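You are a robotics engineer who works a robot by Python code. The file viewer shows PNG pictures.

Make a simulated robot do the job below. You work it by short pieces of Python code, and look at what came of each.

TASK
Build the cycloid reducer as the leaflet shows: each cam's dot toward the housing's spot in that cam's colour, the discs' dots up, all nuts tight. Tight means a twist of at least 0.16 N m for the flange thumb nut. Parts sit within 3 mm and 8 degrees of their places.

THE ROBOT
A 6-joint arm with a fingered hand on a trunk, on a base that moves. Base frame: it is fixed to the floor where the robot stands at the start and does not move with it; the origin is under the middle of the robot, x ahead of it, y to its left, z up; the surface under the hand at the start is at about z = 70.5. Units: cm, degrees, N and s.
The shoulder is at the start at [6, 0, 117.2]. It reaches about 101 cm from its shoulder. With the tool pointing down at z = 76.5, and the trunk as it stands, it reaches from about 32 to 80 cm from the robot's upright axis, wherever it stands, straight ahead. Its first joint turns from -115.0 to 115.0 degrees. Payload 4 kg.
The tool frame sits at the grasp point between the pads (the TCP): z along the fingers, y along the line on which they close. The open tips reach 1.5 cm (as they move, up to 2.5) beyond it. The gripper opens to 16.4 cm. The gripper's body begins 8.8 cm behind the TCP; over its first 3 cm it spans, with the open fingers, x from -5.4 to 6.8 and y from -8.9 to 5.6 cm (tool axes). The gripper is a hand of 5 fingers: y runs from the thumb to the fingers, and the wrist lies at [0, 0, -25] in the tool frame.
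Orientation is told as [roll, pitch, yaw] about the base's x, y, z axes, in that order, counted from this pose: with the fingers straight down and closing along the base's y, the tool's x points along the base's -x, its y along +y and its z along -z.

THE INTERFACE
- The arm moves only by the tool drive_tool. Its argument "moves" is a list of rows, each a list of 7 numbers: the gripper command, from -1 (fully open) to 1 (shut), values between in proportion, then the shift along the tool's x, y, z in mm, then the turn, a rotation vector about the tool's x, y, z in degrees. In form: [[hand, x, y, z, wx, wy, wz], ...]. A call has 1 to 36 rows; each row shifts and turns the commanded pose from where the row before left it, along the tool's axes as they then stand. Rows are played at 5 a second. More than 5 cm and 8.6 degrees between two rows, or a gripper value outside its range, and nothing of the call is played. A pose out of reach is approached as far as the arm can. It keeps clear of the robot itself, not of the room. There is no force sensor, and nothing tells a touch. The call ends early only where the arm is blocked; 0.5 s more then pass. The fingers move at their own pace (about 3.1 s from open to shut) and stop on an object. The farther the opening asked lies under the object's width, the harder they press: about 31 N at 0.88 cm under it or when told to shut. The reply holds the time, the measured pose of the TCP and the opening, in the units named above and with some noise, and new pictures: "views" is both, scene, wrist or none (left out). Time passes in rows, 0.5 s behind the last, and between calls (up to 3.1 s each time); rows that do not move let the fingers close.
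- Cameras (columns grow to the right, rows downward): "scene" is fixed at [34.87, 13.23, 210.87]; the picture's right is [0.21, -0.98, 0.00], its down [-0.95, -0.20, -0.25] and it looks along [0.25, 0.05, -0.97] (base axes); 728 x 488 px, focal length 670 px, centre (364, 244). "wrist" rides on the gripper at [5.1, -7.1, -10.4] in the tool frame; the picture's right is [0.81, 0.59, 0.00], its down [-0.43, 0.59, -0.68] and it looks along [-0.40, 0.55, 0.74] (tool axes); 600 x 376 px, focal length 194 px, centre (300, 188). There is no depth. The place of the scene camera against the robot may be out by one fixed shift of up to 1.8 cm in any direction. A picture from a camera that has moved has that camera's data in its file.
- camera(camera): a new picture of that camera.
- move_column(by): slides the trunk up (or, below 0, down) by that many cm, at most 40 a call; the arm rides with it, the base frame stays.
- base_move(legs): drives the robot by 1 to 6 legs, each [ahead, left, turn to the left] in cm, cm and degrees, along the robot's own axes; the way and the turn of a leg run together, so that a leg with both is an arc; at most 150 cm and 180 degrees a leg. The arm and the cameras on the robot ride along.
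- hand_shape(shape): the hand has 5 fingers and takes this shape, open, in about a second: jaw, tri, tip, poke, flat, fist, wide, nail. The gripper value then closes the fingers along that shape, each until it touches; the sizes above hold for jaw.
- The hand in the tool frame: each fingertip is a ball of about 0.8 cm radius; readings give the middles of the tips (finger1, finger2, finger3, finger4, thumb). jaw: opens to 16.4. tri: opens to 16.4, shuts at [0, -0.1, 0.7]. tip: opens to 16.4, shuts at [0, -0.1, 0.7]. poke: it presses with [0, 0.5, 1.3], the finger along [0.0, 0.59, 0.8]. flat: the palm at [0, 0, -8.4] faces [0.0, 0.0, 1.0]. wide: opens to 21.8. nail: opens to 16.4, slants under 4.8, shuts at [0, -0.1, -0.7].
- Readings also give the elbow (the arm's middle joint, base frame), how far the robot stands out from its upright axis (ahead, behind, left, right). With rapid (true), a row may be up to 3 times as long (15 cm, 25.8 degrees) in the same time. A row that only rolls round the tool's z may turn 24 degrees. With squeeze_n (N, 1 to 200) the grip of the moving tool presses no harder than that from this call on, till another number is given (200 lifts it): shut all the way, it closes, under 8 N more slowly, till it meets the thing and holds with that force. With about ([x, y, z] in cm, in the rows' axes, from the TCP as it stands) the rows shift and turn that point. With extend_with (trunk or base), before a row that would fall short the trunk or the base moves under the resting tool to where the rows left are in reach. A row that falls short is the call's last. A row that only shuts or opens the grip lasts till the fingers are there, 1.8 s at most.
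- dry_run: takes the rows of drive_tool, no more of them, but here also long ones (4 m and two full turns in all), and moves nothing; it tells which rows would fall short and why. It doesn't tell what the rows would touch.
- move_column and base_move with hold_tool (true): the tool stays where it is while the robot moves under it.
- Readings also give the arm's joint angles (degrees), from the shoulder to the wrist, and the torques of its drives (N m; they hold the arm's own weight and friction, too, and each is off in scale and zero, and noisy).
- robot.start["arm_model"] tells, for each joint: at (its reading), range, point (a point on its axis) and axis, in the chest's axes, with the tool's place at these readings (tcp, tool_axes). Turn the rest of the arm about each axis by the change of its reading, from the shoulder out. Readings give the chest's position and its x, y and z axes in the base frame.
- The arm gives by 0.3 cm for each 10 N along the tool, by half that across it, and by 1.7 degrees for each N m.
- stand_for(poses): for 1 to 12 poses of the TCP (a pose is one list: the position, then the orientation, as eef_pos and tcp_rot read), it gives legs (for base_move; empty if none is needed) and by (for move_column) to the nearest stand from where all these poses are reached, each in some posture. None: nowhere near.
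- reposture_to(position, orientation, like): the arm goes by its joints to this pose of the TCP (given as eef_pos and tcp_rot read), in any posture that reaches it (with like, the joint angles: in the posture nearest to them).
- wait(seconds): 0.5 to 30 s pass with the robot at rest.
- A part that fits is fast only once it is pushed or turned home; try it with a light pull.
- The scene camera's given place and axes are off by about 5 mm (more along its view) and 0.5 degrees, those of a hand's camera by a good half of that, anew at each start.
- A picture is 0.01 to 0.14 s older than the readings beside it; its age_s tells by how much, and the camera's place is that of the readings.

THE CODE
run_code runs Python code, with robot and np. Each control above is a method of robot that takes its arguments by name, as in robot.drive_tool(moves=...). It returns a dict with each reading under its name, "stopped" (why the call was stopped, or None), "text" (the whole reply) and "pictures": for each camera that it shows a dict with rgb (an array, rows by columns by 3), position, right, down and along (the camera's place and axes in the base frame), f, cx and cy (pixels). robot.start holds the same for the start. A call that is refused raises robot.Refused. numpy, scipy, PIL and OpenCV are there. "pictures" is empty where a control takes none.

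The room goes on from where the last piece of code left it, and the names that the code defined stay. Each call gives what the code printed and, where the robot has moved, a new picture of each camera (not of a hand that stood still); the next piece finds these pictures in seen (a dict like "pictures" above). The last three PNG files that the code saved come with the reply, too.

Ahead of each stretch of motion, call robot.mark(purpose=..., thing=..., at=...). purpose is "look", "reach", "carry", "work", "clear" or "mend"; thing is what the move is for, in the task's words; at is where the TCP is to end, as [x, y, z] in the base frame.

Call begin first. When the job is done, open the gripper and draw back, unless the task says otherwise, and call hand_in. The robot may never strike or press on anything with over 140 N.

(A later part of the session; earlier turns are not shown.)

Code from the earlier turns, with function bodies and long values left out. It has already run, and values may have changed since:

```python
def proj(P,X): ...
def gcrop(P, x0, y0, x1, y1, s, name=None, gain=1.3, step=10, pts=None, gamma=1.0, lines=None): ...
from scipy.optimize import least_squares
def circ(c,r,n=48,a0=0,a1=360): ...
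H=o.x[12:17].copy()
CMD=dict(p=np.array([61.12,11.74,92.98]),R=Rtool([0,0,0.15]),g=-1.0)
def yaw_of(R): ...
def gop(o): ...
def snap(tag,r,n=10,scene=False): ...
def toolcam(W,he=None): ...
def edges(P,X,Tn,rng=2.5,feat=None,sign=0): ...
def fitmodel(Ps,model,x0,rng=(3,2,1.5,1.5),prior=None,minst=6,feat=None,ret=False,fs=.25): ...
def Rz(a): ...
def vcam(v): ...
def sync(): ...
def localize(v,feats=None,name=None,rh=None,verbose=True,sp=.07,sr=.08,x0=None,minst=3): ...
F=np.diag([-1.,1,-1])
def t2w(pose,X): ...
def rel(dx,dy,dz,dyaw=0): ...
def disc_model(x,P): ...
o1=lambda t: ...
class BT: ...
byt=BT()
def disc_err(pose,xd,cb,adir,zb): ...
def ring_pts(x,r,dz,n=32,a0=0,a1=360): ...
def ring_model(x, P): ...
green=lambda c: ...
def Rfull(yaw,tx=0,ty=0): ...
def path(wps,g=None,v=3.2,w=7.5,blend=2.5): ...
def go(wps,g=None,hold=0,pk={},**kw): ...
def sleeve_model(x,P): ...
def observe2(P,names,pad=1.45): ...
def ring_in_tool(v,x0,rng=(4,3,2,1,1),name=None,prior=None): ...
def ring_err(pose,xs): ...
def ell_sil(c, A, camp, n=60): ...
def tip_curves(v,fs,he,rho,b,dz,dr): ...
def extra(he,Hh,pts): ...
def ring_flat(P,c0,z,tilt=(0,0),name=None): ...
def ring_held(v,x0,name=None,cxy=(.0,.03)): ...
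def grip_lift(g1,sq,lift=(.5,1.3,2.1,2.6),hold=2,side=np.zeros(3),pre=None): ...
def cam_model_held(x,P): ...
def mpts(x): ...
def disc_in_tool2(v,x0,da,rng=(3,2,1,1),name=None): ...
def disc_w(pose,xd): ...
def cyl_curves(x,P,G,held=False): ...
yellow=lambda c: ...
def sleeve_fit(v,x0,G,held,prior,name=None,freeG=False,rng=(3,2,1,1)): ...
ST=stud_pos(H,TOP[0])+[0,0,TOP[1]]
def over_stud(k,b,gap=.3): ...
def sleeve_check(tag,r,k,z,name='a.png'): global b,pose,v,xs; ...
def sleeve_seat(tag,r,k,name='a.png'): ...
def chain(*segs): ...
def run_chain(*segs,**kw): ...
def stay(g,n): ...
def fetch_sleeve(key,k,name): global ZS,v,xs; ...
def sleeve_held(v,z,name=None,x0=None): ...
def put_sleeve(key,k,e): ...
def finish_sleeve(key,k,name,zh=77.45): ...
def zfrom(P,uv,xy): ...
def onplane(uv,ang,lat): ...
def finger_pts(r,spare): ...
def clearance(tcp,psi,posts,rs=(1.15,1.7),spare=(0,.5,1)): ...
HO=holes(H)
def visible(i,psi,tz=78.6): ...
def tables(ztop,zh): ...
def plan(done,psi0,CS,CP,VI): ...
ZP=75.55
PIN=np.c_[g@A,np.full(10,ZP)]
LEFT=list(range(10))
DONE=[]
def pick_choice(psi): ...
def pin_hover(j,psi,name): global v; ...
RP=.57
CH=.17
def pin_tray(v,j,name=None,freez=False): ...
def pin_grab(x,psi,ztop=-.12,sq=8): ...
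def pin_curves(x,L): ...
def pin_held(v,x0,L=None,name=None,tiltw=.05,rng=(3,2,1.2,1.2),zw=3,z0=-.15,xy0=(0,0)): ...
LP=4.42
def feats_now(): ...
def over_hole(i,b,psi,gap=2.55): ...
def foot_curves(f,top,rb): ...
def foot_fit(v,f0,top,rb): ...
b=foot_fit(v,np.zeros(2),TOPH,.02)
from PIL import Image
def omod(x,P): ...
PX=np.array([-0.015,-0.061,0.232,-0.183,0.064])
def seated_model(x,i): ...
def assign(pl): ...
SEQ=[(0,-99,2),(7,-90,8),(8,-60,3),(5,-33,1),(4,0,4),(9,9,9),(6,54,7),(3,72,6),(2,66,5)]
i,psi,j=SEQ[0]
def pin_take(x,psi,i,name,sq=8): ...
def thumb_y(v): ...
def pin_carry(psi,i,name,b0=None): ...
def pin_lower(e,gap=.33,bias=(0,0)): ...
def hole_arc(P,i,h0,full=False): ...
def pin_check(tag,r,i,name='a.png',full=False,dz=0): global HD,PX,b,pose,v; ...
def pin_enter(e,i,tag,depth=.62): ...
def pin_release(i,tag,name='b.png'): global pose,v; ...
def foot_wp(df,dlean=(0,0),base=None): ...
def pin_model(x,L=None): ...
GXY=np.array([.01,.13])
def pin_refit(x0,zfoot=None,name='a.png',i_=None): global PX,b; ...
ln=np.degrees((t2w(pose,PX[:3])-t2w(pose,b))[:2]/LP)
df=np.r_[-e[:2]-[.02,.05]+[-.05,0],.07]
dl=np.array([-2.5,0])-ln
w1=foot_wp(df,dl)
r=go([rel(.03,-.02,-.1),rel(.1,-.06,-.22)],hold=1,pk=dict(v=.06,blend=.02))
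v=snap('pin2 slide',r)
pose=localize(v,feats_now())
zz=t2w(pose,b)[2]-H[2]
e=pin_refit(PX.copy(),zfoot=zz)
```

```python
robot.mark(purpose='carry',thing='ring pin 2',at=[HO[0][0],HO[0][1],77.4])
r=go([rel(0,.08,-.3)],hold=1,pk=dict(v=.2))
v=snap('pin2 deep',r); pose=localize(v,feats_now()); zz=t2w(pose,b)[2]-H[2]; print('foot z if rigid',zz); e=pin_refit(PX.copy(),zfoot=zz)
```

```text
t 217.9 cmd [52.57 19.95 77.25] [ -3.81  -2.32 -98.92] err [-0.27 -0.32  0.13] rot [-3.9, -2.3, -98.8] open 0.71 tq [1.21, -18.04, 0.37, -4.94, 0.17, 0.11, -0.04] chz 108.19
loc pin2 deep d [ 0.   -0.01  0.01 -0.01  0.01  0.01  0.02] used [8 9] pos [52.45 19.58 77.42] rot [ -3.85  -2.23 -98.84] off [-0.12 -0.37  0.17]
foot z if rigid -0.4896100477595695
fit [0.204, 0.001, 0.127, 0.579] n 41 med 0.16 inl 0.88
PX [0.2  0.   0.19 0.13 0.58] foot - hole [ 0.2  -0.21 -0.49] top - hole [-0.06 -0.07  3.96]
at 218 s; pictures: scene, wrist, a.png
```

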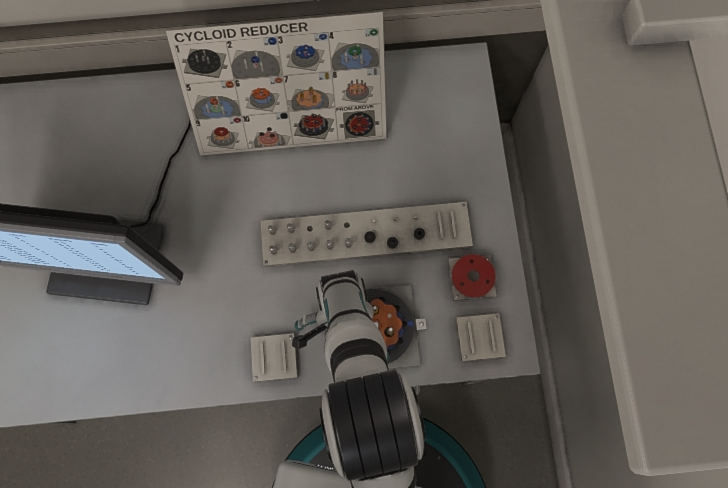

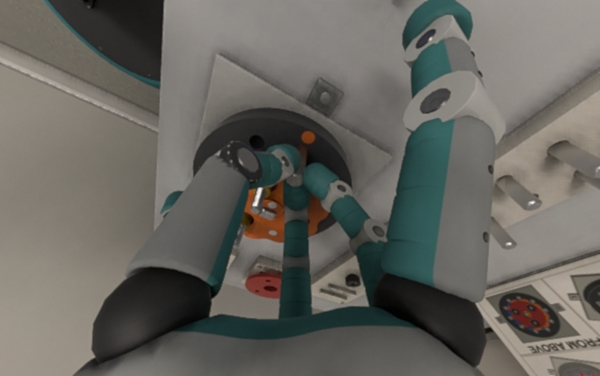

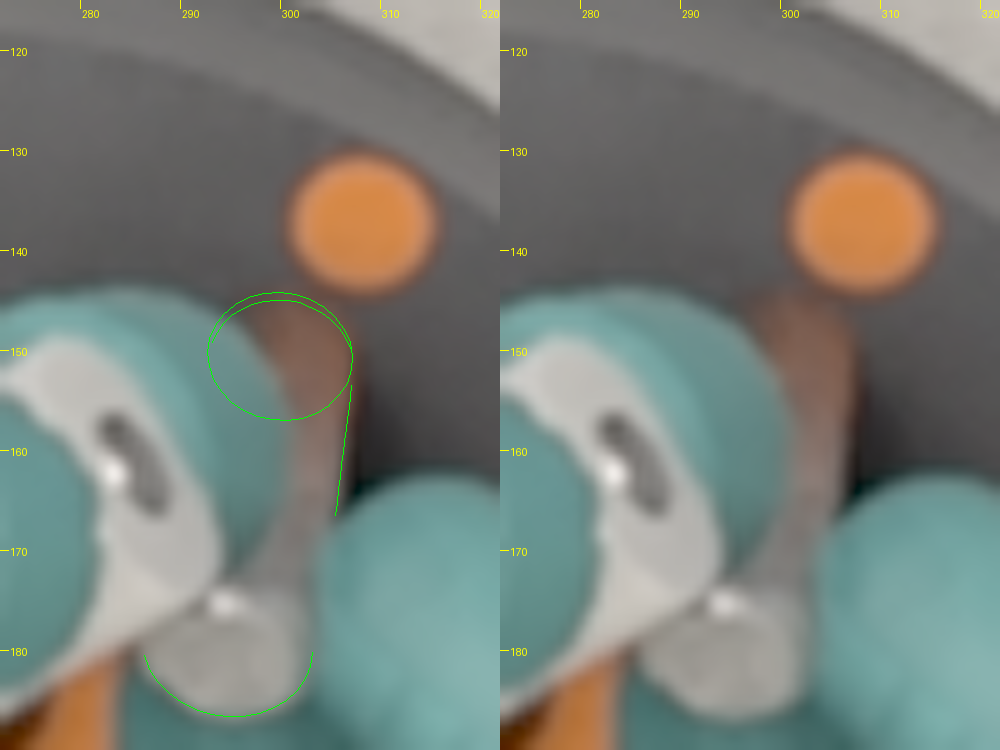

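```python
pin_release(i,'ring pin 2')
```

```text
t 219.8 cmd [52.61 20.   77.35] [ -3.81  -2.32 -98.92] err [-0.12 -0.2   0.13] rot [-3.8, -2.3, -98.9] open 2.37 tq [1.87, -18.9, -0.3, -4.8, 0.05, 0.06, 0.04] chz 108.19
loc ring pin 2 rel d [-0.   -0.07  0.02 -0.    0.    0.    0.03] used [9] pos [52.53 19.67 77.47] rot [ -3.87  -2.29 -98.89] off [-0.08 -0.33  0.12]
fit [52.487, 19.451, 76.933] n 18 med 0.19 inl 0.94
top above housing 3.269223371909021
at 220 s; pictures: scene, wrist, b.png
```

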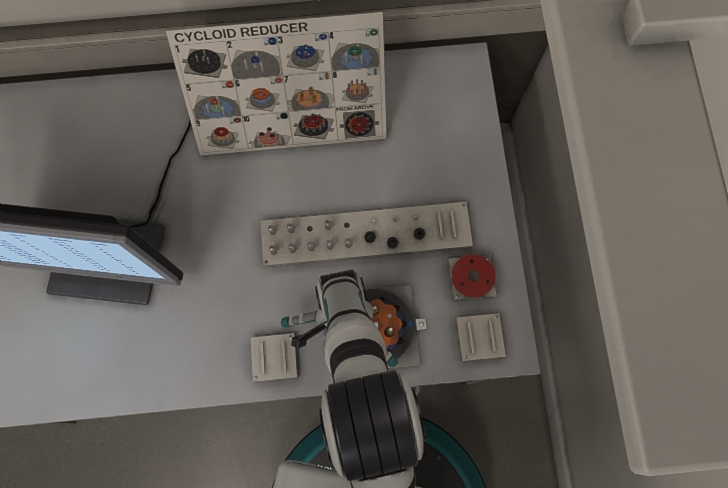

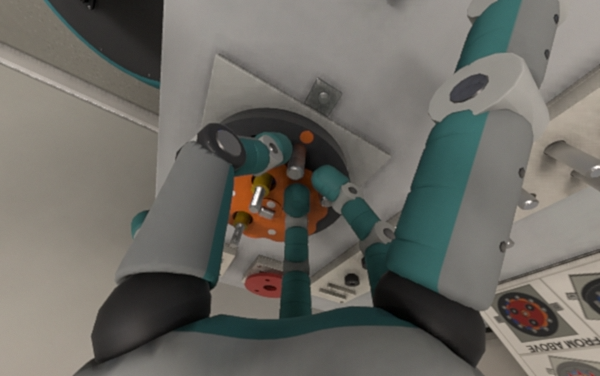

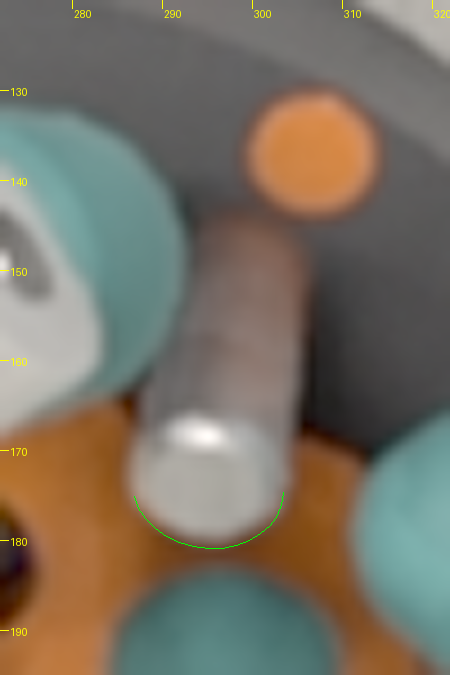

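```python
PX0=np.array([-.015,-.06,-.23,-.04,-.07]); OFFP=np.array([-.09,-.32,.12]); BB=np.array([-.025,0,0])
def pin_hover(j,psi,name):
    global v
    robot.mark(purpose='reach',thing=name,at=[PIN[j,0],PIN[j,1],ZP+.1]); c=PIN[j]-[0,-.42,0]+[-.03,0,0]
    r=go([rel(0,0,80.9-CMD['p'][2]),(c[0],c[1],80.9,psi,0,0),(c[0],c[1],ZP+1.85,psi,0,0)],g=lambda p,s: gop(2.3),hold=1,pk=dict(v=3,blend=1.0))
    v=snap('pin%d hover'%j,r); return r
def pin_grab(x,psi):
    d=Rz(psi)@(x[:3]-[0,.02,0])
    return run_chain(lambda:path([rel(d[0],d[1],-.5),rel(d[0],d[1],x[2]+.12)],v=.9,blend=.3),lambda:stay(CMD['g'],1),lambda:stay(1.0,1),lambda:path([rel(0,0,2.4)],v=1.2),squeeze_n=8)
def uo(i): u=(HO[i]-H[:3]); return u/np.linalg.norm(u)
def pin_carry(psi,i,name,lean=3,rad=.18):
    u=uo(i); tl=(-lean*u[1],lean*u[0]); b0=np.r_[PX0[3:5],PX0[2]-LP]
    t=HO[i]+rad*u+[0,0,2.65]-(Rfull(psi,*tl)@F)@b0-OFFP
    a=CMD['p'][:2]; q=a+(t[:2]-a)*np.linspace(0,1,60)[:,None]
    near=min(np.hypot(*(q-s[:2]).T).min() for s in ST); near2=min([np.hypot(*(q[:-3]-HO[k][:2]).T).min() for k in DONE]+[9])
    z=84.3 if near<2.0 else (82.6 if near2<2.2 else 81.6); print('carry z',z,near,near2)
    robot.mark(purpose='carry',thing=name,at=[HO[i][0],HO[i][1],77.6])
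    return go([rel(0,0,z-CMD['p'][2]),(t[0],t[1],z,psi,*tl),(*t,psi,*tl)],hold=1,pk=dict(v=2.8,blend=1.0),squeeze_n=18)
def state():
    f=t2w(pose,b+BB); return f-HO[i]-HD, np.degrees((t2w(pose,PX[:3])-t2w(pose,b))[:2]/LP)
def aim(rad,z,lean,tan=0):
    e,ln=state(); u=uo(i); w=np.array([-u[1],u[0],0])
    return foot_wp(rad*u+tan*w+[0,0,z]-e,lean*u[:2]-ln)
def pin_check(tag,r,i,name='a.png',full=False,dz=0,fit=True):
    global b,pose,v,PX,HD
    v=snap(tag,r); pose=localize(v,feats_now()); T=toolcam(v['W']); P=vcam(v)
    th=thumb_y(v); ty=-.06+((th-[280.3,159.4])@[1,1])/2/10.5-.05
    best=None; base=PX0+[0,ty+.06,0,0,(ty+.06)*.6] if full else PX
    for d in sorted({0,dz,dz/2}):
        x0=base+[0,0,d,0,0]
        x=fitmodel(T,lambda x,P:pin_model(x),x0,rng=(2.5,2,1.5,1.2) if full else (1.2,1,1),minst=2,fs=.35,prior=lambda x:np.r_[(x[:2]-base[:2])*([2,6] if full else 20),(x[2]-x0[2])*(10 if full else 4),[] if fit else (x[3:5]-base[3:5])*100],ret=True)
        X=pin_model(x)[0]; u,n,s=edges(T,X,np.gradient(X,axis=0),1.0,None); sc_=np.median(s)
        if best is None or sc_>best[0]: best=(sc_,x)
    PX=best[1]; b=np.r_[PX[3:5],PX[2]-LP]; az=234.5+CMD['yaw']; q=1; h=HO[i][:2]
    if full: h=fitmodel(P,lambda x,P:[circ([x[0],x[1],HO[i][2]],.6,20)],HO[i][:2],rng=(1.5,1),minst=2,ret=True,prior=lambda x:(x-HO[i][:2])*8)
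    elif fit:
        h,q=hole_arc(P,i,HO[i][:2]); h=h-.03*Rz(az)[:2,0]; h=HO[i][:2]+(h-HO[i][:2])*(.6 if q>.6 else 0)
    HD=np.r_[h-HO[i][:2],0]; e,ln=state(); u=uo(i)
    print('thumb y',round(ty,2),'pin in hand',PX,'hole-HO',HD[:2],round(q,2),'\nfoot - hole',e,'rad,tan',np.round([e@u,np.cross(u,e)[2]],2),'lean',ln)
    I=Image.new('RGB',(1000,750))
    I.paste(gcrop(T,272,115,322,190,10,None,1.6,gamma=.6,lines=[proj(T,l) for l in pin_model(PX)]+[proj(P,circ(np.r_[h,HO[i][2]],.6,30,0,359))]),(0,0)); I.paste(gcrop(T,272,115,322,190,10,None,1.6,gamma=.6),(500,0)); I.save(name); return e
i,psi,j=SEQ[1]
r=pin_hover(j,psi,'ring pin 3'); x=pin_tray(v,j,'a.png')
```

```text
t 222.6 cmd [66.99 34.97 77.4 ] [  0.   0. -90.] err [-0.26 -0.27  0.  ] rot [-0.2, -0.3, -90.1] open 2.37 tq [1.0, -24.7, -0.13, -7.82, 0.15, -0.14, 0.09] chz 108.21
fit [-0.055, 0.036, -1.737] n 31 med 0.15 inl 0.81
expected [ 0.12  0.14 -1.83] top z 75.64809167929351
at 223 s; pictures: scene, wrist, a.png
```

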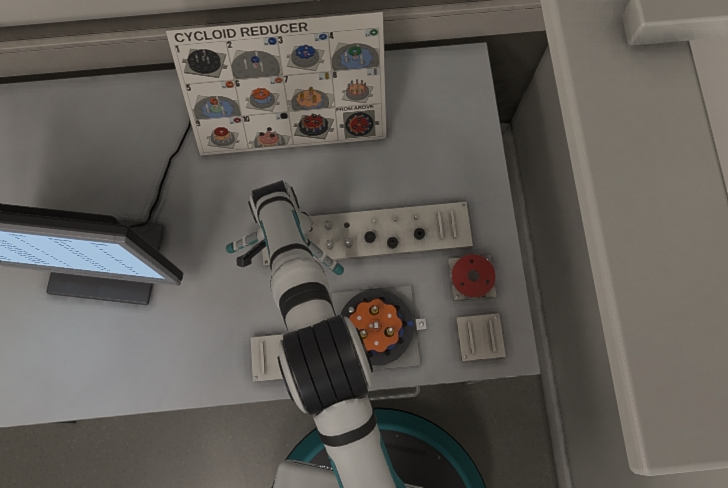

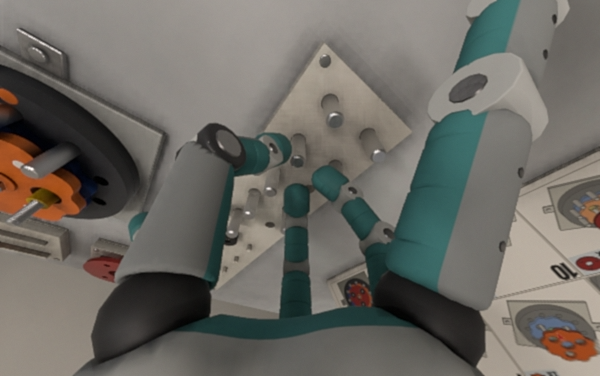

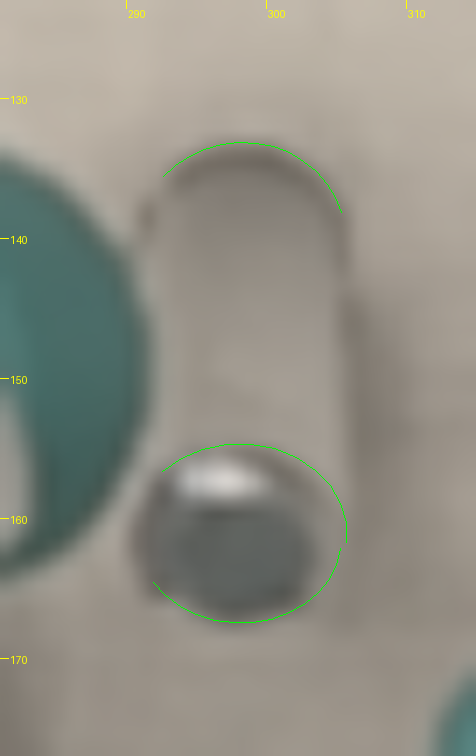

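```python
r=pin_grab(x,psi); LEFT.remove(j); assert .5<r['opening']<1.2
r=pin_carry(psi,i,'ring pin 3'); e=pin_check('pin3 over',r,i,full=True)
```

```text
t 226.1 cmd [67.   35.03 78.18] [  0.   0. -90.] err [-0.19 -0.36  0.12] rot [-0.2, -0.3, -90.1] open 0.78 tq [1.54, -25.9, -0.17, -7.5, -0.04, 0.09, 0.13] chz 108.21
carry z 84.3 1.0531632486350628 0.3602195976793552
t 229.7 cmd [49.29 10.62 80.84] [  2.45   1.73 -89.96] err [-0.48 -0.31  0.16] rot [2.1, 1.6, -90.0] open 0.87 tq [1.08, -13.41, 0.03, -5.28, -0.02, -0.11, 0.15] chz 108.06
loc pin3 over d [ 0.04  0.01 -0.01  0.   -0.01 -0.02  0.01] used [5 6 7 8] pos [48.98 10.36 80.99] rot [  2.15   1.6  -90.  ] off [-0.31 -0.26  0.15]
thumb y 0.08 pin in hand [ 0.26  0.04 -0.24  0.03  0.02] hole-HO [-0.01  0.  ] 1 
foot - hole [-0.29 -0.1   2.67] rad,tan [ 0.3  -0.09] lean [-1.87 -4.58]
at 230 s; pictures: scene, wrist, a.png
```

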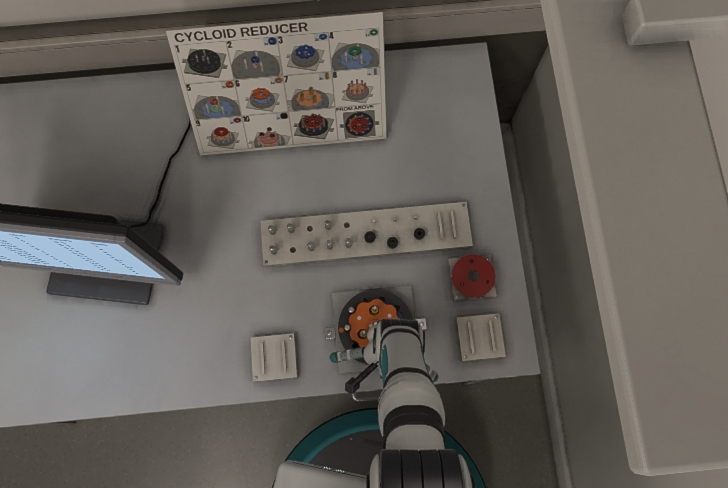

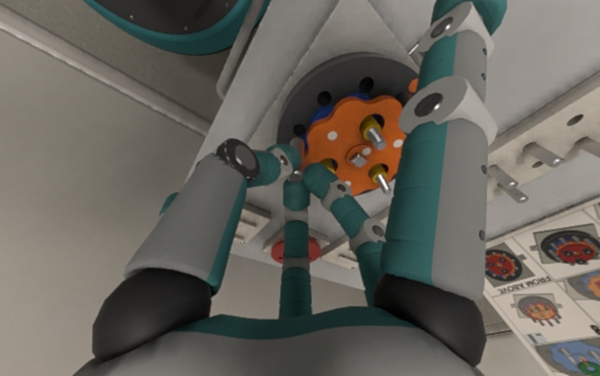

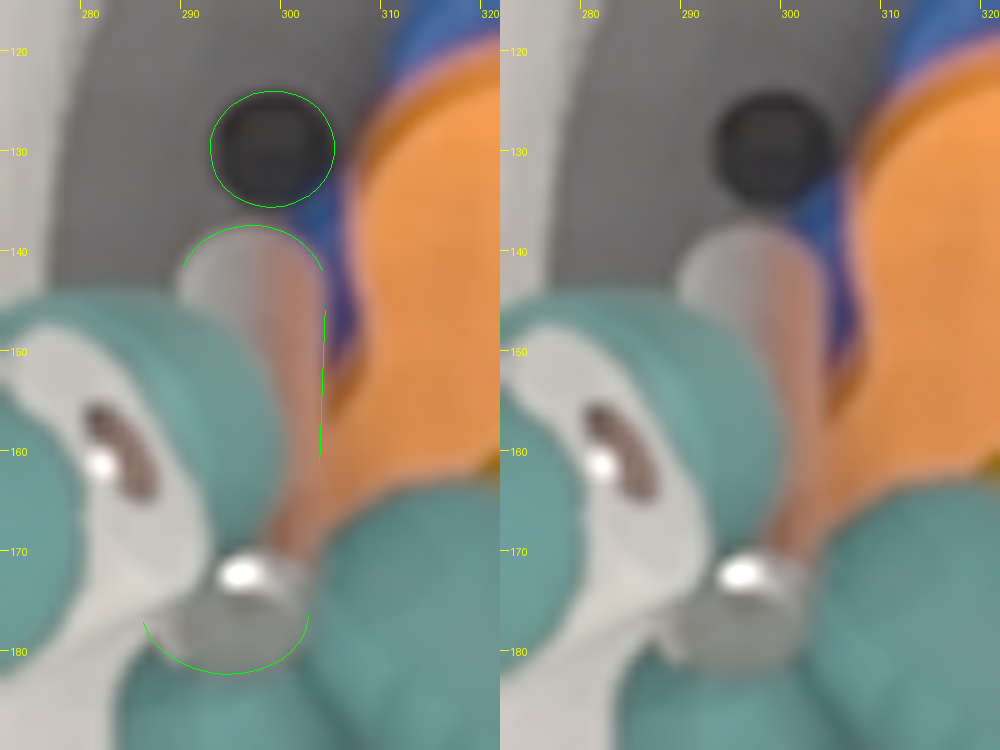

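```python
def glint(v,c0,rad=5):
    g=v['W']['rgbf'].min(2); x0,y0=int(c0[0])-rad,int(c0[1])-rad; n=2*rad+1; c=g[y0:y0+n,x0:x0+n]; k=np.unravel_index(c.argmax(),c.shape)
    yy,xx=np.mgrid[:n,:n]; w=np.clip(c-(.6*c.max()+.4*np.median(c)),0,None)*(np.hypot(yy-k[0],xx-k[1])<3.5)
    return np.array([x0+.5+(w*xx).sum()/w.sum(),y0+.5+(w*yy).sum()/w.sum()]),c.max()-np.median(c)
for t,ii in (('pin1 rel',1),('ring pin 2 rel',0)):
    w=byt[t]; P=vcam(w); az=234.5+yaw_of(w['cR'])[2]; X=HO[ii]+[0,0,3.4-.07]+.52*Rz(az)[:,0]; u=proj(P,X[None])[0]; print(t,u,glint(w,u))
for t,top in (('pin over',(-.02,-.056,-.23)),('pin2 over',(.02,.14,-.19)),('pin3 over',(.26,.04,-.24))):
    w=byt[t]; T=toolcam(w['W']); X=np.array(top)+[0,0,-.07]+.52*Rz(234.5)[:,0]; u=proj(T,X[None])[0]; print(t,u,glint(w,u))
```

```text
pin1 rel [297.29 167.51] (array([297.05, 168.31]), np.float32(110.5))
ring pin 2 rel [294.92 168.53] (array([294.8 , 168.47]), np.float32(76.700005))
pin over [296.75 167.92] (array([295.99, 169.5 ]), np.float32(97.2))
pin2 over [297.98 170.46] (array([296.54, 171.39]), np.float32(126.799995))
pin3 over [294.25 170.7 ] (array([296.13, 172.41]), np.float32(126.9))
at 230 s; pictures: none, as the robot has not moved
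```

```python
def gl_pred(T,top): return proj(T,(np.array(top)+[0,0,-.07]+.52*Rz(234.5)[:,0])[None])[0]+[-.6,1.1]
def pin_check(tag,r,i,name='a.png',full=False,fit=True,new=True):
    global b,pose,v,PX,HD,GL
    if new: v=snap(tag,r)
    pose=localize(v,feats_now()); T=toolcam(v['W']); P=vcam(v)
    th=thumb_y(v); ty=-.06+((th-[280.3,159.4])@[1,1])/2/10.5-.02
    base=PX0+[.05,ty+.06,0,0,(ty+.06)*.6] if full else PX
    gl,gs=glint(v,(296.3,171.5) if full else GL+[0,1]); 
    if not full: print('glint moved',gl-GL)
    GL=gl
    def prior(x): return np.r_[(x[:2]-base[:2])*([2,6] if full else 20),(x[2]-base[2])*(10 if full else 4),[] if fit else (x[3:5]-base[3:5])*100,np.repeat(gl_pred(T,x[:3])-gl,6 if gs>30 else 0)*.5]
    x0=base.copy()
    if gs>30: x0[:3]=least_squares(lambda y:prior(np.r_[y,base[3:5]]),base[:3]).x
    PX=fitmodel(T,lambda x,P:pin_model(x),x0,rng=(2.5,1.5,1.2) if full else (1.2,1,1),minst=2,fs=.35,prior=prior,ret=True)
    b=np.r_[PX[3:5],PX[2]-LP]; az=234.5+CMD['yaw']; q=1; h=HO[i][:2]
    if full: h=fitmodel(P,lambda x,P:[circ([x[0],x[1],HO[i][2]],.6,20)],HO[i][:2],rng=(1.5,1),minst=2,ret=True,prior=lambda x:(x-HO[i][:2])*8)
    elif fit:
        h,q=hole_arc(P,i,HO[i][:2]); h=h-.03*Rz(az)[:2,0]; h=HO[i][:2]+(h-HO[i][:2])*(.6 if q>.6 else 0)
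    HD=np.r_[h-HO[i][:2],0]; e,ln=state(); u=uo(i)
    print('thumb y',round(ty,2),'pin in hand',PX,'hole-HO',HD[:2],round(q,2),'\nfoot - hole',e,'rad,tan',np.round([e@u,np.cross(u,e)[2]],2),'lean',ln)
    I=Image.new('RGB',(1000,750))
    I.paste(gcrop(T,272,115,322,190,10,None,1.6,gamma=.6,lines=[proj(T,l) for l in pin_model(PX)]+[proj(P,circ(np.r_[h,HO[i][2]],.6,30,0,359))]),(0,0)); I.paste(gcrop(T,272,115,322,190,10,None,1.6,gamma=.6),(500,0)); I.save(name); return e
e=pin_check('pin3 over',r,i,full=True,new=False)
def pin_lower(lean=3.2,rad=.12): return go([aim(.17,2.3,lean),aim(rad,.3,lean)],hold=1,pk=dict(v=.7,w=2,blend=.2))
r=pin_lower(); e=pin_check('pin3 at',r,i)
```

```text
loc pin3 over d [ 0.04  0.01 -0.01  0.   -0.01 -0.02  0.01] used [5 6 7 8] pos [48.98 10.36 80.99] rot [  2.15   1.6  -90.  ] off [-0.31 -0.26  0.15]
thumb y 0.11 pin in hand [ 0.18  0.16 -0.22  0.04 -0.01] hole-HO [-0.01  0.  ] 1 
foot - hole [-0.32 -0.11  2.69] rad,tan [ 0.33 -0.09] lean [ 0.02 -3.41]
t 231.4 cmd [49.3  10.79 78.44] [  5.09   0.16 -89.99] err [-0.27 -0.34  0.27] rot [5.1, 0.2, -90.0] open 0.87 tq [1.31, -14.1, 0.18, -4.4, -0.02, -0.31, 0.11] chz 108.06
loc pin3 at d [ 0.01 -0.01 -0.03 -0.01  0.    0.01  0.01] used [6 7] pos [49.17 10.48 78.64] rot [  5.04   0.18 -89.99] off [-0.13 -0.31  0.2 ]
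glint moved [0.25 0.05]
thumb y 0.13 pin in hand [ 0.18  0.16 -0.26  0.09  0.  ] hole-HO [-0.01  0.01] 1.0 
foot - hole [ 0.11 -0.16  0.32] rad,tan [0.  0.2] lean [-2.96 -1.31]
at 231 s; pictures: scene, wrist, a.png
```

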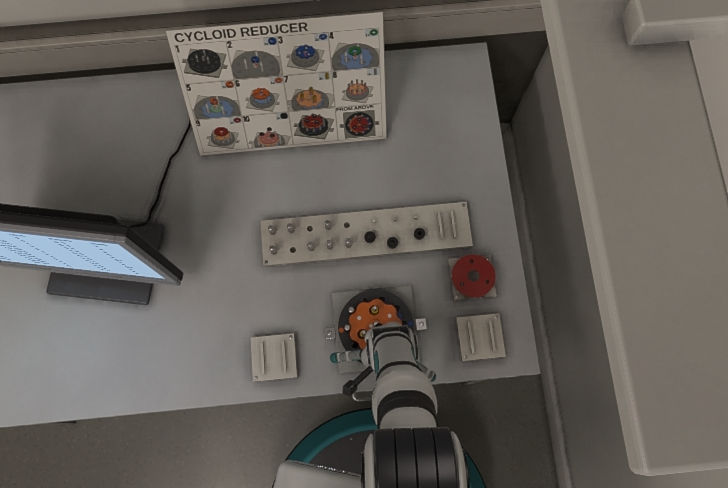

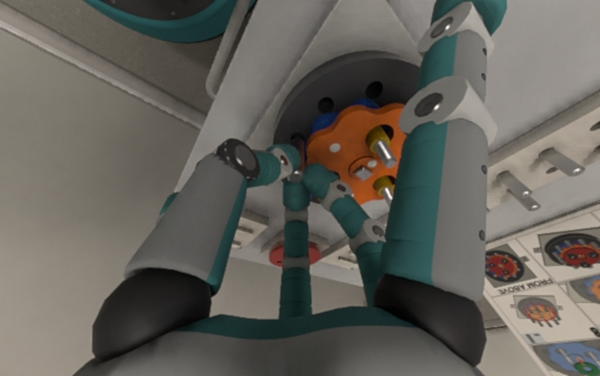

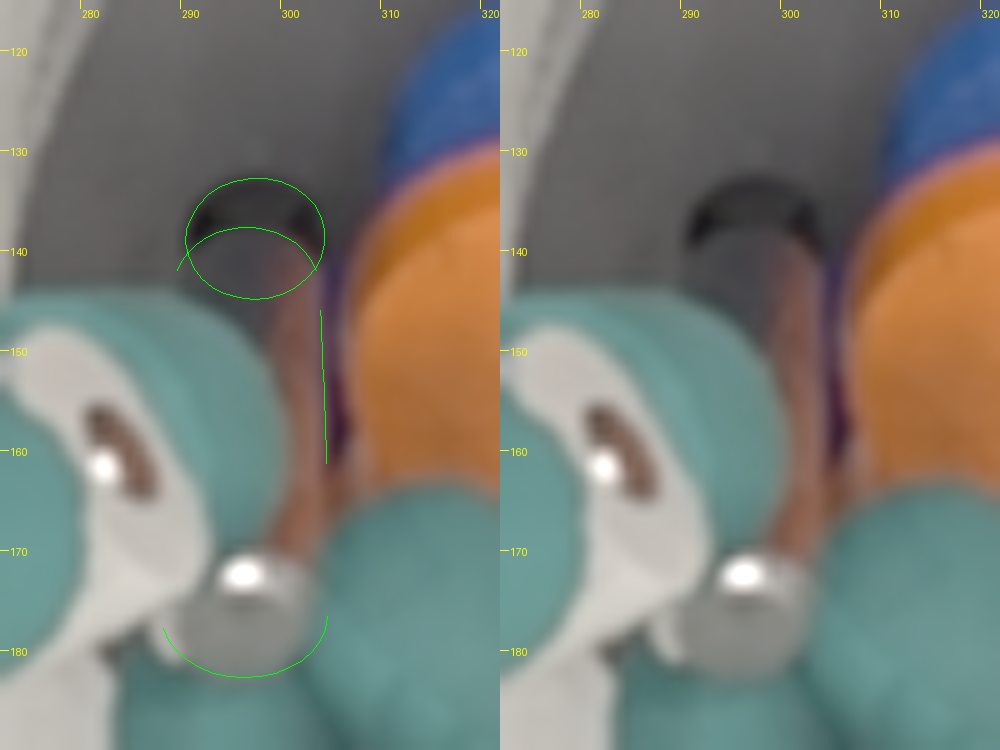

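```python
def pin_enter(tag,lean=3.2):
    global e
    r=go([aim(-.04,.12,lean),aim(-.04,0,lean),aim(.06,-.22,lean)],hold=1,pk=dict(v=.09,w=1,blend=.03))
    e=pin_check(tag,r,i,fit=False); return r
r=pin_enter('pin3 in')
```

```text
t 233.5 cmd [49.17 10.87 77.91] [  4.75   0.69 -89.97] err [-0.26 -0.28 -0.02] rot [5.0, 0.5, -90.0] open 0.87 tq [1.32, -14.16, 0.21, -3.74, 0.05, -0.05, 0.05] chz 108.06
loc pin3 in d [-0.01 -0.    0.05  0.    0.    0.01  0.01] used [6 7] pos [49.   10.51 78.  ] rot [  4.91   0.57 -89.95] off [-0.17 -0.36  0.1 ]
glint moved [0.13 0.01]
thumb y 0.13 pin in hand [ 0.1   0.17 -0.2   0.09  0.  ] hole-HO [0. 0.] 1 
foot - hole [-0.08 -0.09 -0.26] rad,tan [0.11 0.02] lean [-2.75 -0.72]
at 234 s; pictures: scene, wrist, a.png
```

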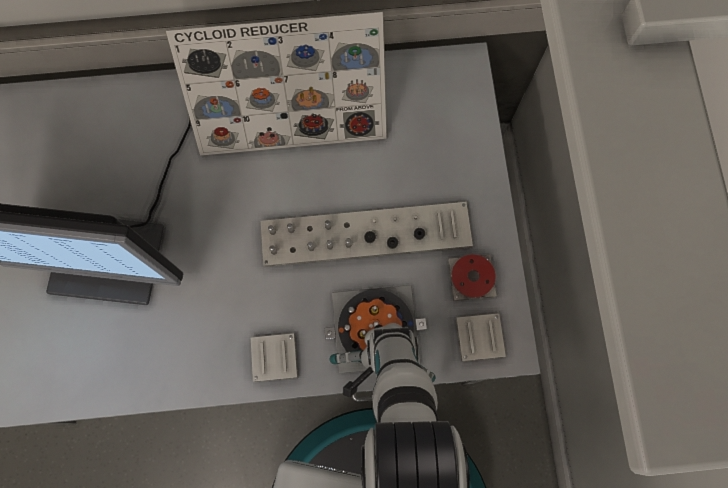

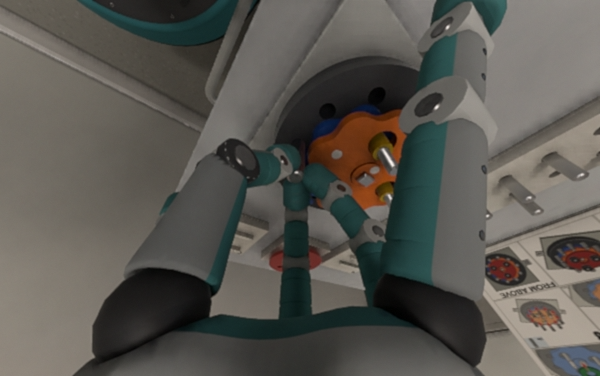

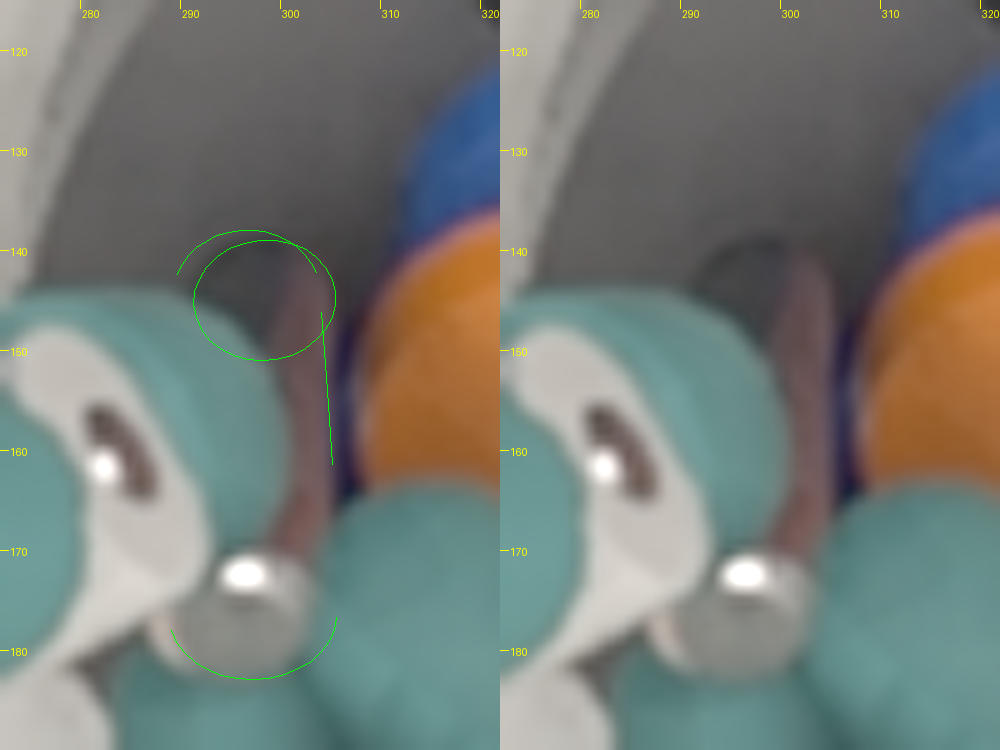

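```python
def pin_finish(name,lean=1.8,depth=.62):
    global v,pose
    w=aim(.02,-depth,lean)
    r=go([w],pk=dict(v=.25,w=1.2)); zerr=r['eef_pos'][2]-CMD['p'][2]
    if zerr>.35: print('LOAD?'); return False
    robot.mark(purpose='clear',thing=name,at=[HO[i][0],HO[i][1],77.9])
    r=go([rel(0,0,.1)],g=gop(2.3),hold=1,pk=dict(v=.4,blend=.1))
    v=snap(name+' rel',r); pose=localize(v,feats_now()); P=vcam(v); az=234.5+CMD['yaw']
    m=lambda x,P:[circ(x-[0,0,CH*.6],RP+.02,16,az+100,az+270)]
    xs=fitmodel(P,m,HO[i]+[0,0,3.4],rng=(2.5,1.5,1),minst=2,prior=lambda x:(x[:2]-HO[i][:2])*30); print('top above housing',xs[2]-H[2])
    gcrop(P,272,120,322,195,9,'b.png',1.6,gamma=.6,lines=[proj(P,m(HO[i]+[0,0,3.4],P)[0])]); DONE.append(i); return abs(xs[2]-H[2]-3.4)<.22
ok=pin_finish('ring pin 3')
```

```text
t 234.7 cmd [49.34 10.92 77.56] [  3.46   1.01 -89.97] err [-0.21 -0.27  0.08] rot [3.3, 1.0, -90.0] open 0.88 tq [1.42, -13.74, 0.06, -4.13, 0.07, -0.07, 0.05] chz 108.06
t 236.6 cmd [49.34 10.92 77.66] [  3.46   1.01 -89.97] err [-0.3  -0.27  0.23] rot [3.3, 1.0, -90.0] open 2.45 tq [1.05, -14.29, -0.35, -4.09, 0.0, -0.12, 0.1] chz 108.06
loc ring pin 3 rel d [-0.05 -0.05 -0.05 -0.01  0.    0.    0.02] used [6 7] pos [49.12 10.58 77.8 ] rot [  3.29   1.06 -90.02] off [-0.21 -0.34  0.14]
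fit [49.481, 10.591, 77.064] n 15 med 0.1 inl 0.93
top above housing 3.4004575456974493
at 237 s; pictures: scene, wrist, b.png
```

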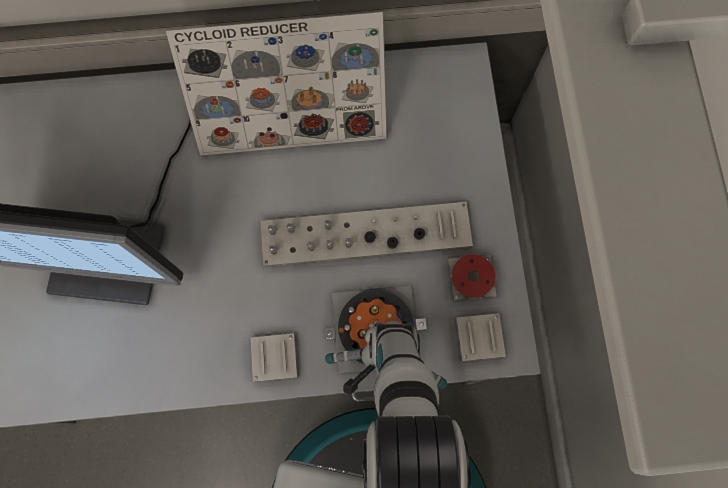

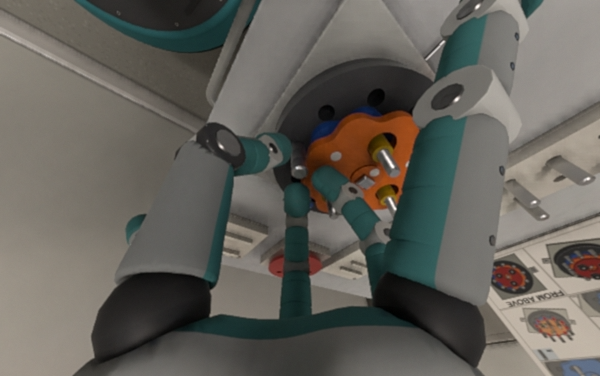

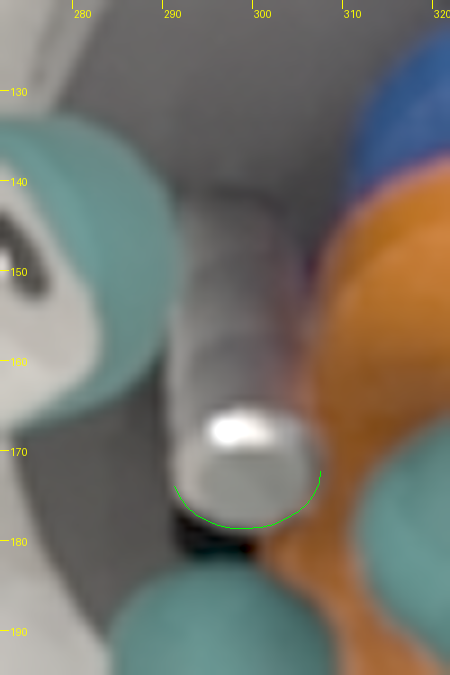

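```python
def pin_fetch(k):
    global i,psi,j,x,r,e,nm
    i,psi,j=SEQ[k]; nm='ring pin %d'%(k+2)
    r=pin_hover(j,psi,nm); x=pin_tray(v,j,'c.png')
    assert np.hypot(x[0],x[1])<.5 and -2.1<x[2]<-1.5
    r=pin_grab(x,psi); LEFT.remove(j); assert .5<r['opening']<1.2
    r=pin_carry(psi,i,nm); e=pin_check(nm+' over',r,i,full=True)
def pin_lower(lean=3.2,rad=.1):
    off=(pose[0]-CMD['p'])[:2]; c=.65*(off-[-.08,-.3]); w1,w2=np.array(aim(.2,2.3,lean)),np.array(aim(rad,.3,lean)); w1[:2]+=c*.5; w2[:2]+=c
    return go([w1,w2],hold=1,pk=dict(v=.7,w=2,blend=.2))
pin_fetch(2)
```

```text
t 240.3 cmd [71.21 36.3  77.4 ] [  0.   0. -60.] err [-0.3  -0.32 -0.14] rot [-0.3, 0.0, -60.0] open 2.45 tq [1.99, -27.91, 0.28, -7.67, 0.06, -0.15, 0.0] chz 108.13
fit [0.097, 0.085, -1.615] n 39 med 0.14 inl 0.95
expected [ 0.23  0.21 -1.74] top z 75.67895030684605
t 243.7 cmd [71.32 36.24 78.31] [  0.   0. -60.] err [-0.18 -0.31 -0.11] rot [-0.2, 0.0, -60.0] open 0.95 tq [1.04, -26.81, 0.06, -8.1, -0.02, 0.02, 0.12] chz 108.13
carry z 84.3 1.3670358179996895 0.7697578041148048
t 247.4 cmd [48.16 14.33 80.84] [  2.58  -1.53 -60.03] err [-0.42 -0.23  0.25] rot [2.2, -1.5, -60.0] open 0.96 tq [1.02, -12.62, -0.43, -4.99, -0.15, -0.16, 0.15] chz 108.21
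loc ring pin 4 over d [ 0.04 -0.    0.01 -0.   -0.   -0.01  0.01] used [5 6 7] pos [47.89 14.04 81.06] rot [  2.16  -1.49 -59.97] off [-0.28 -0.29  0.22]
thumb y 0.09 pin in hand [ 0.03  0.06 -0.23 -0.07 -0.12] hole-HO [-0.01  0.  ] 1 
foot - hole [-0.46  0.04  2.75] rad,tan [ 0.46 -0.03] lean [0.04 0.26]
at 247 s; pictures: scene, wrist, c.png, a.png
```

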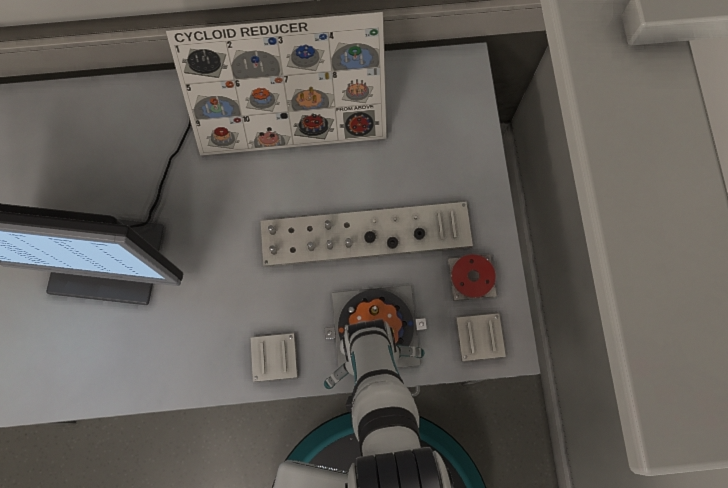

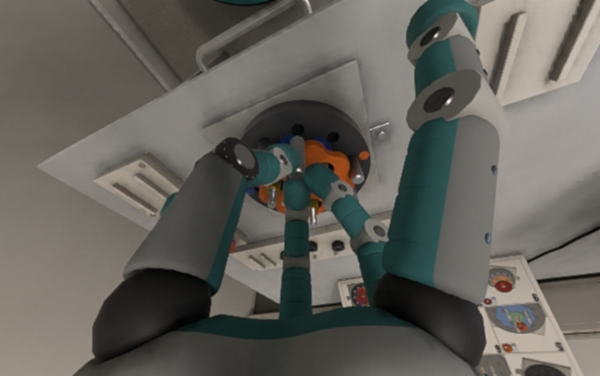

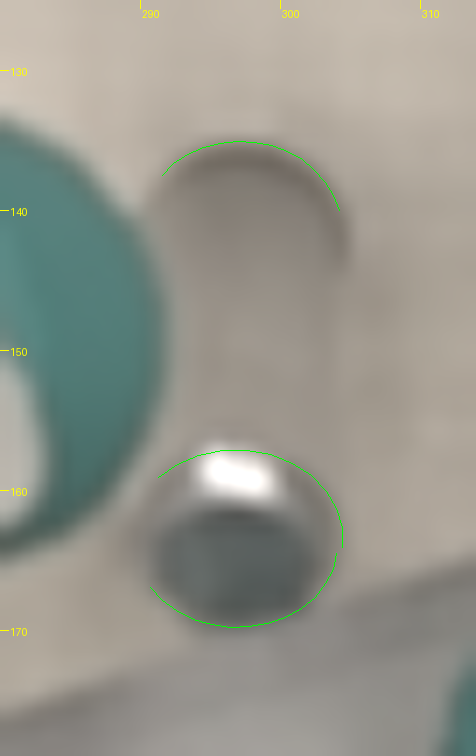

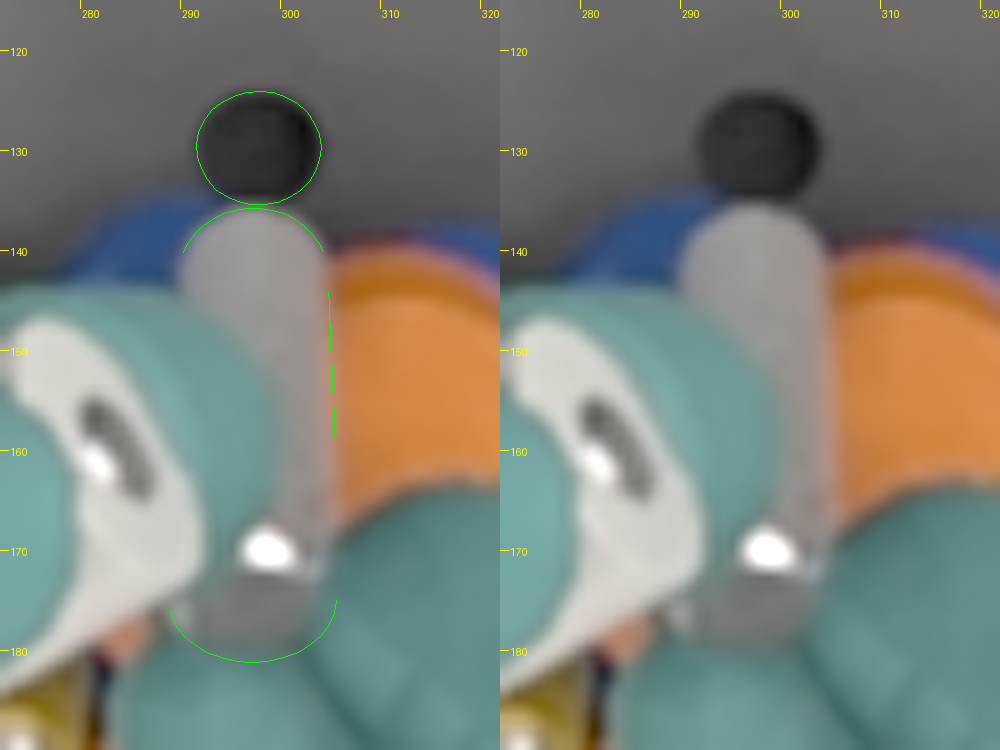

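```python
PX0[2]=-.38
e=pin_check(nm+' over',r,i,full=True,new=False,name='b.png')
r=pin_lower(); e=pin_check(nm+' at',r,i)
```

```text
loc ring pin 4 over d [ 0.04 -0.    0.01 -0.   -0.   -0.01  0.01] used [5 6 7] pos [47.89 14.04 81.06] rot [  2.16  -1.49 -59.97] off [-0.28 -0.29  0.22]
thumb y 0.09 pin in hand [ 0.05  0.09 -0.27 -0.06 -0.1 ] hole-HO [-0.01  0.  ] 1 
foot - hole [-0.43  0.04  2.7 ] rad,tan [ 0.43 -0.03] lean [0.26 0.24]
t 249.4 cmd [48.09 14.28 78.42] [  5.68  -3.09 -60.15] err [-0.34 -0.26  0.12] rot [5.6, -3.1, -60.2] open 0.96 tq [1.5, -13.58, 0.08, -3.98, -0.1, -0.23, 0.13] chz 108.21
loc ring pin 4 at d [ 0.05 -0.    0.03  0.03  0.02 -0.06  0.02] used [6 7 8] pos [47.89 13.99 78.55] rot [  5.58  -3.04 -60.24] off [-0.2  -0.29  0.13]
glint moved [-0.    0.05]
thumb y 0.12 pin in hand [-0.11  0.1  -0.22 -0.01 -0.13] hole-HO [-0.03  0.02] 1.0 
foot - hole [-0.12 -0.06  0.26] rad,tan [0.12 0.06] lean [-4.38  2.54]
at 249 s; pictures: scene, wrist, b.png, a.png
```

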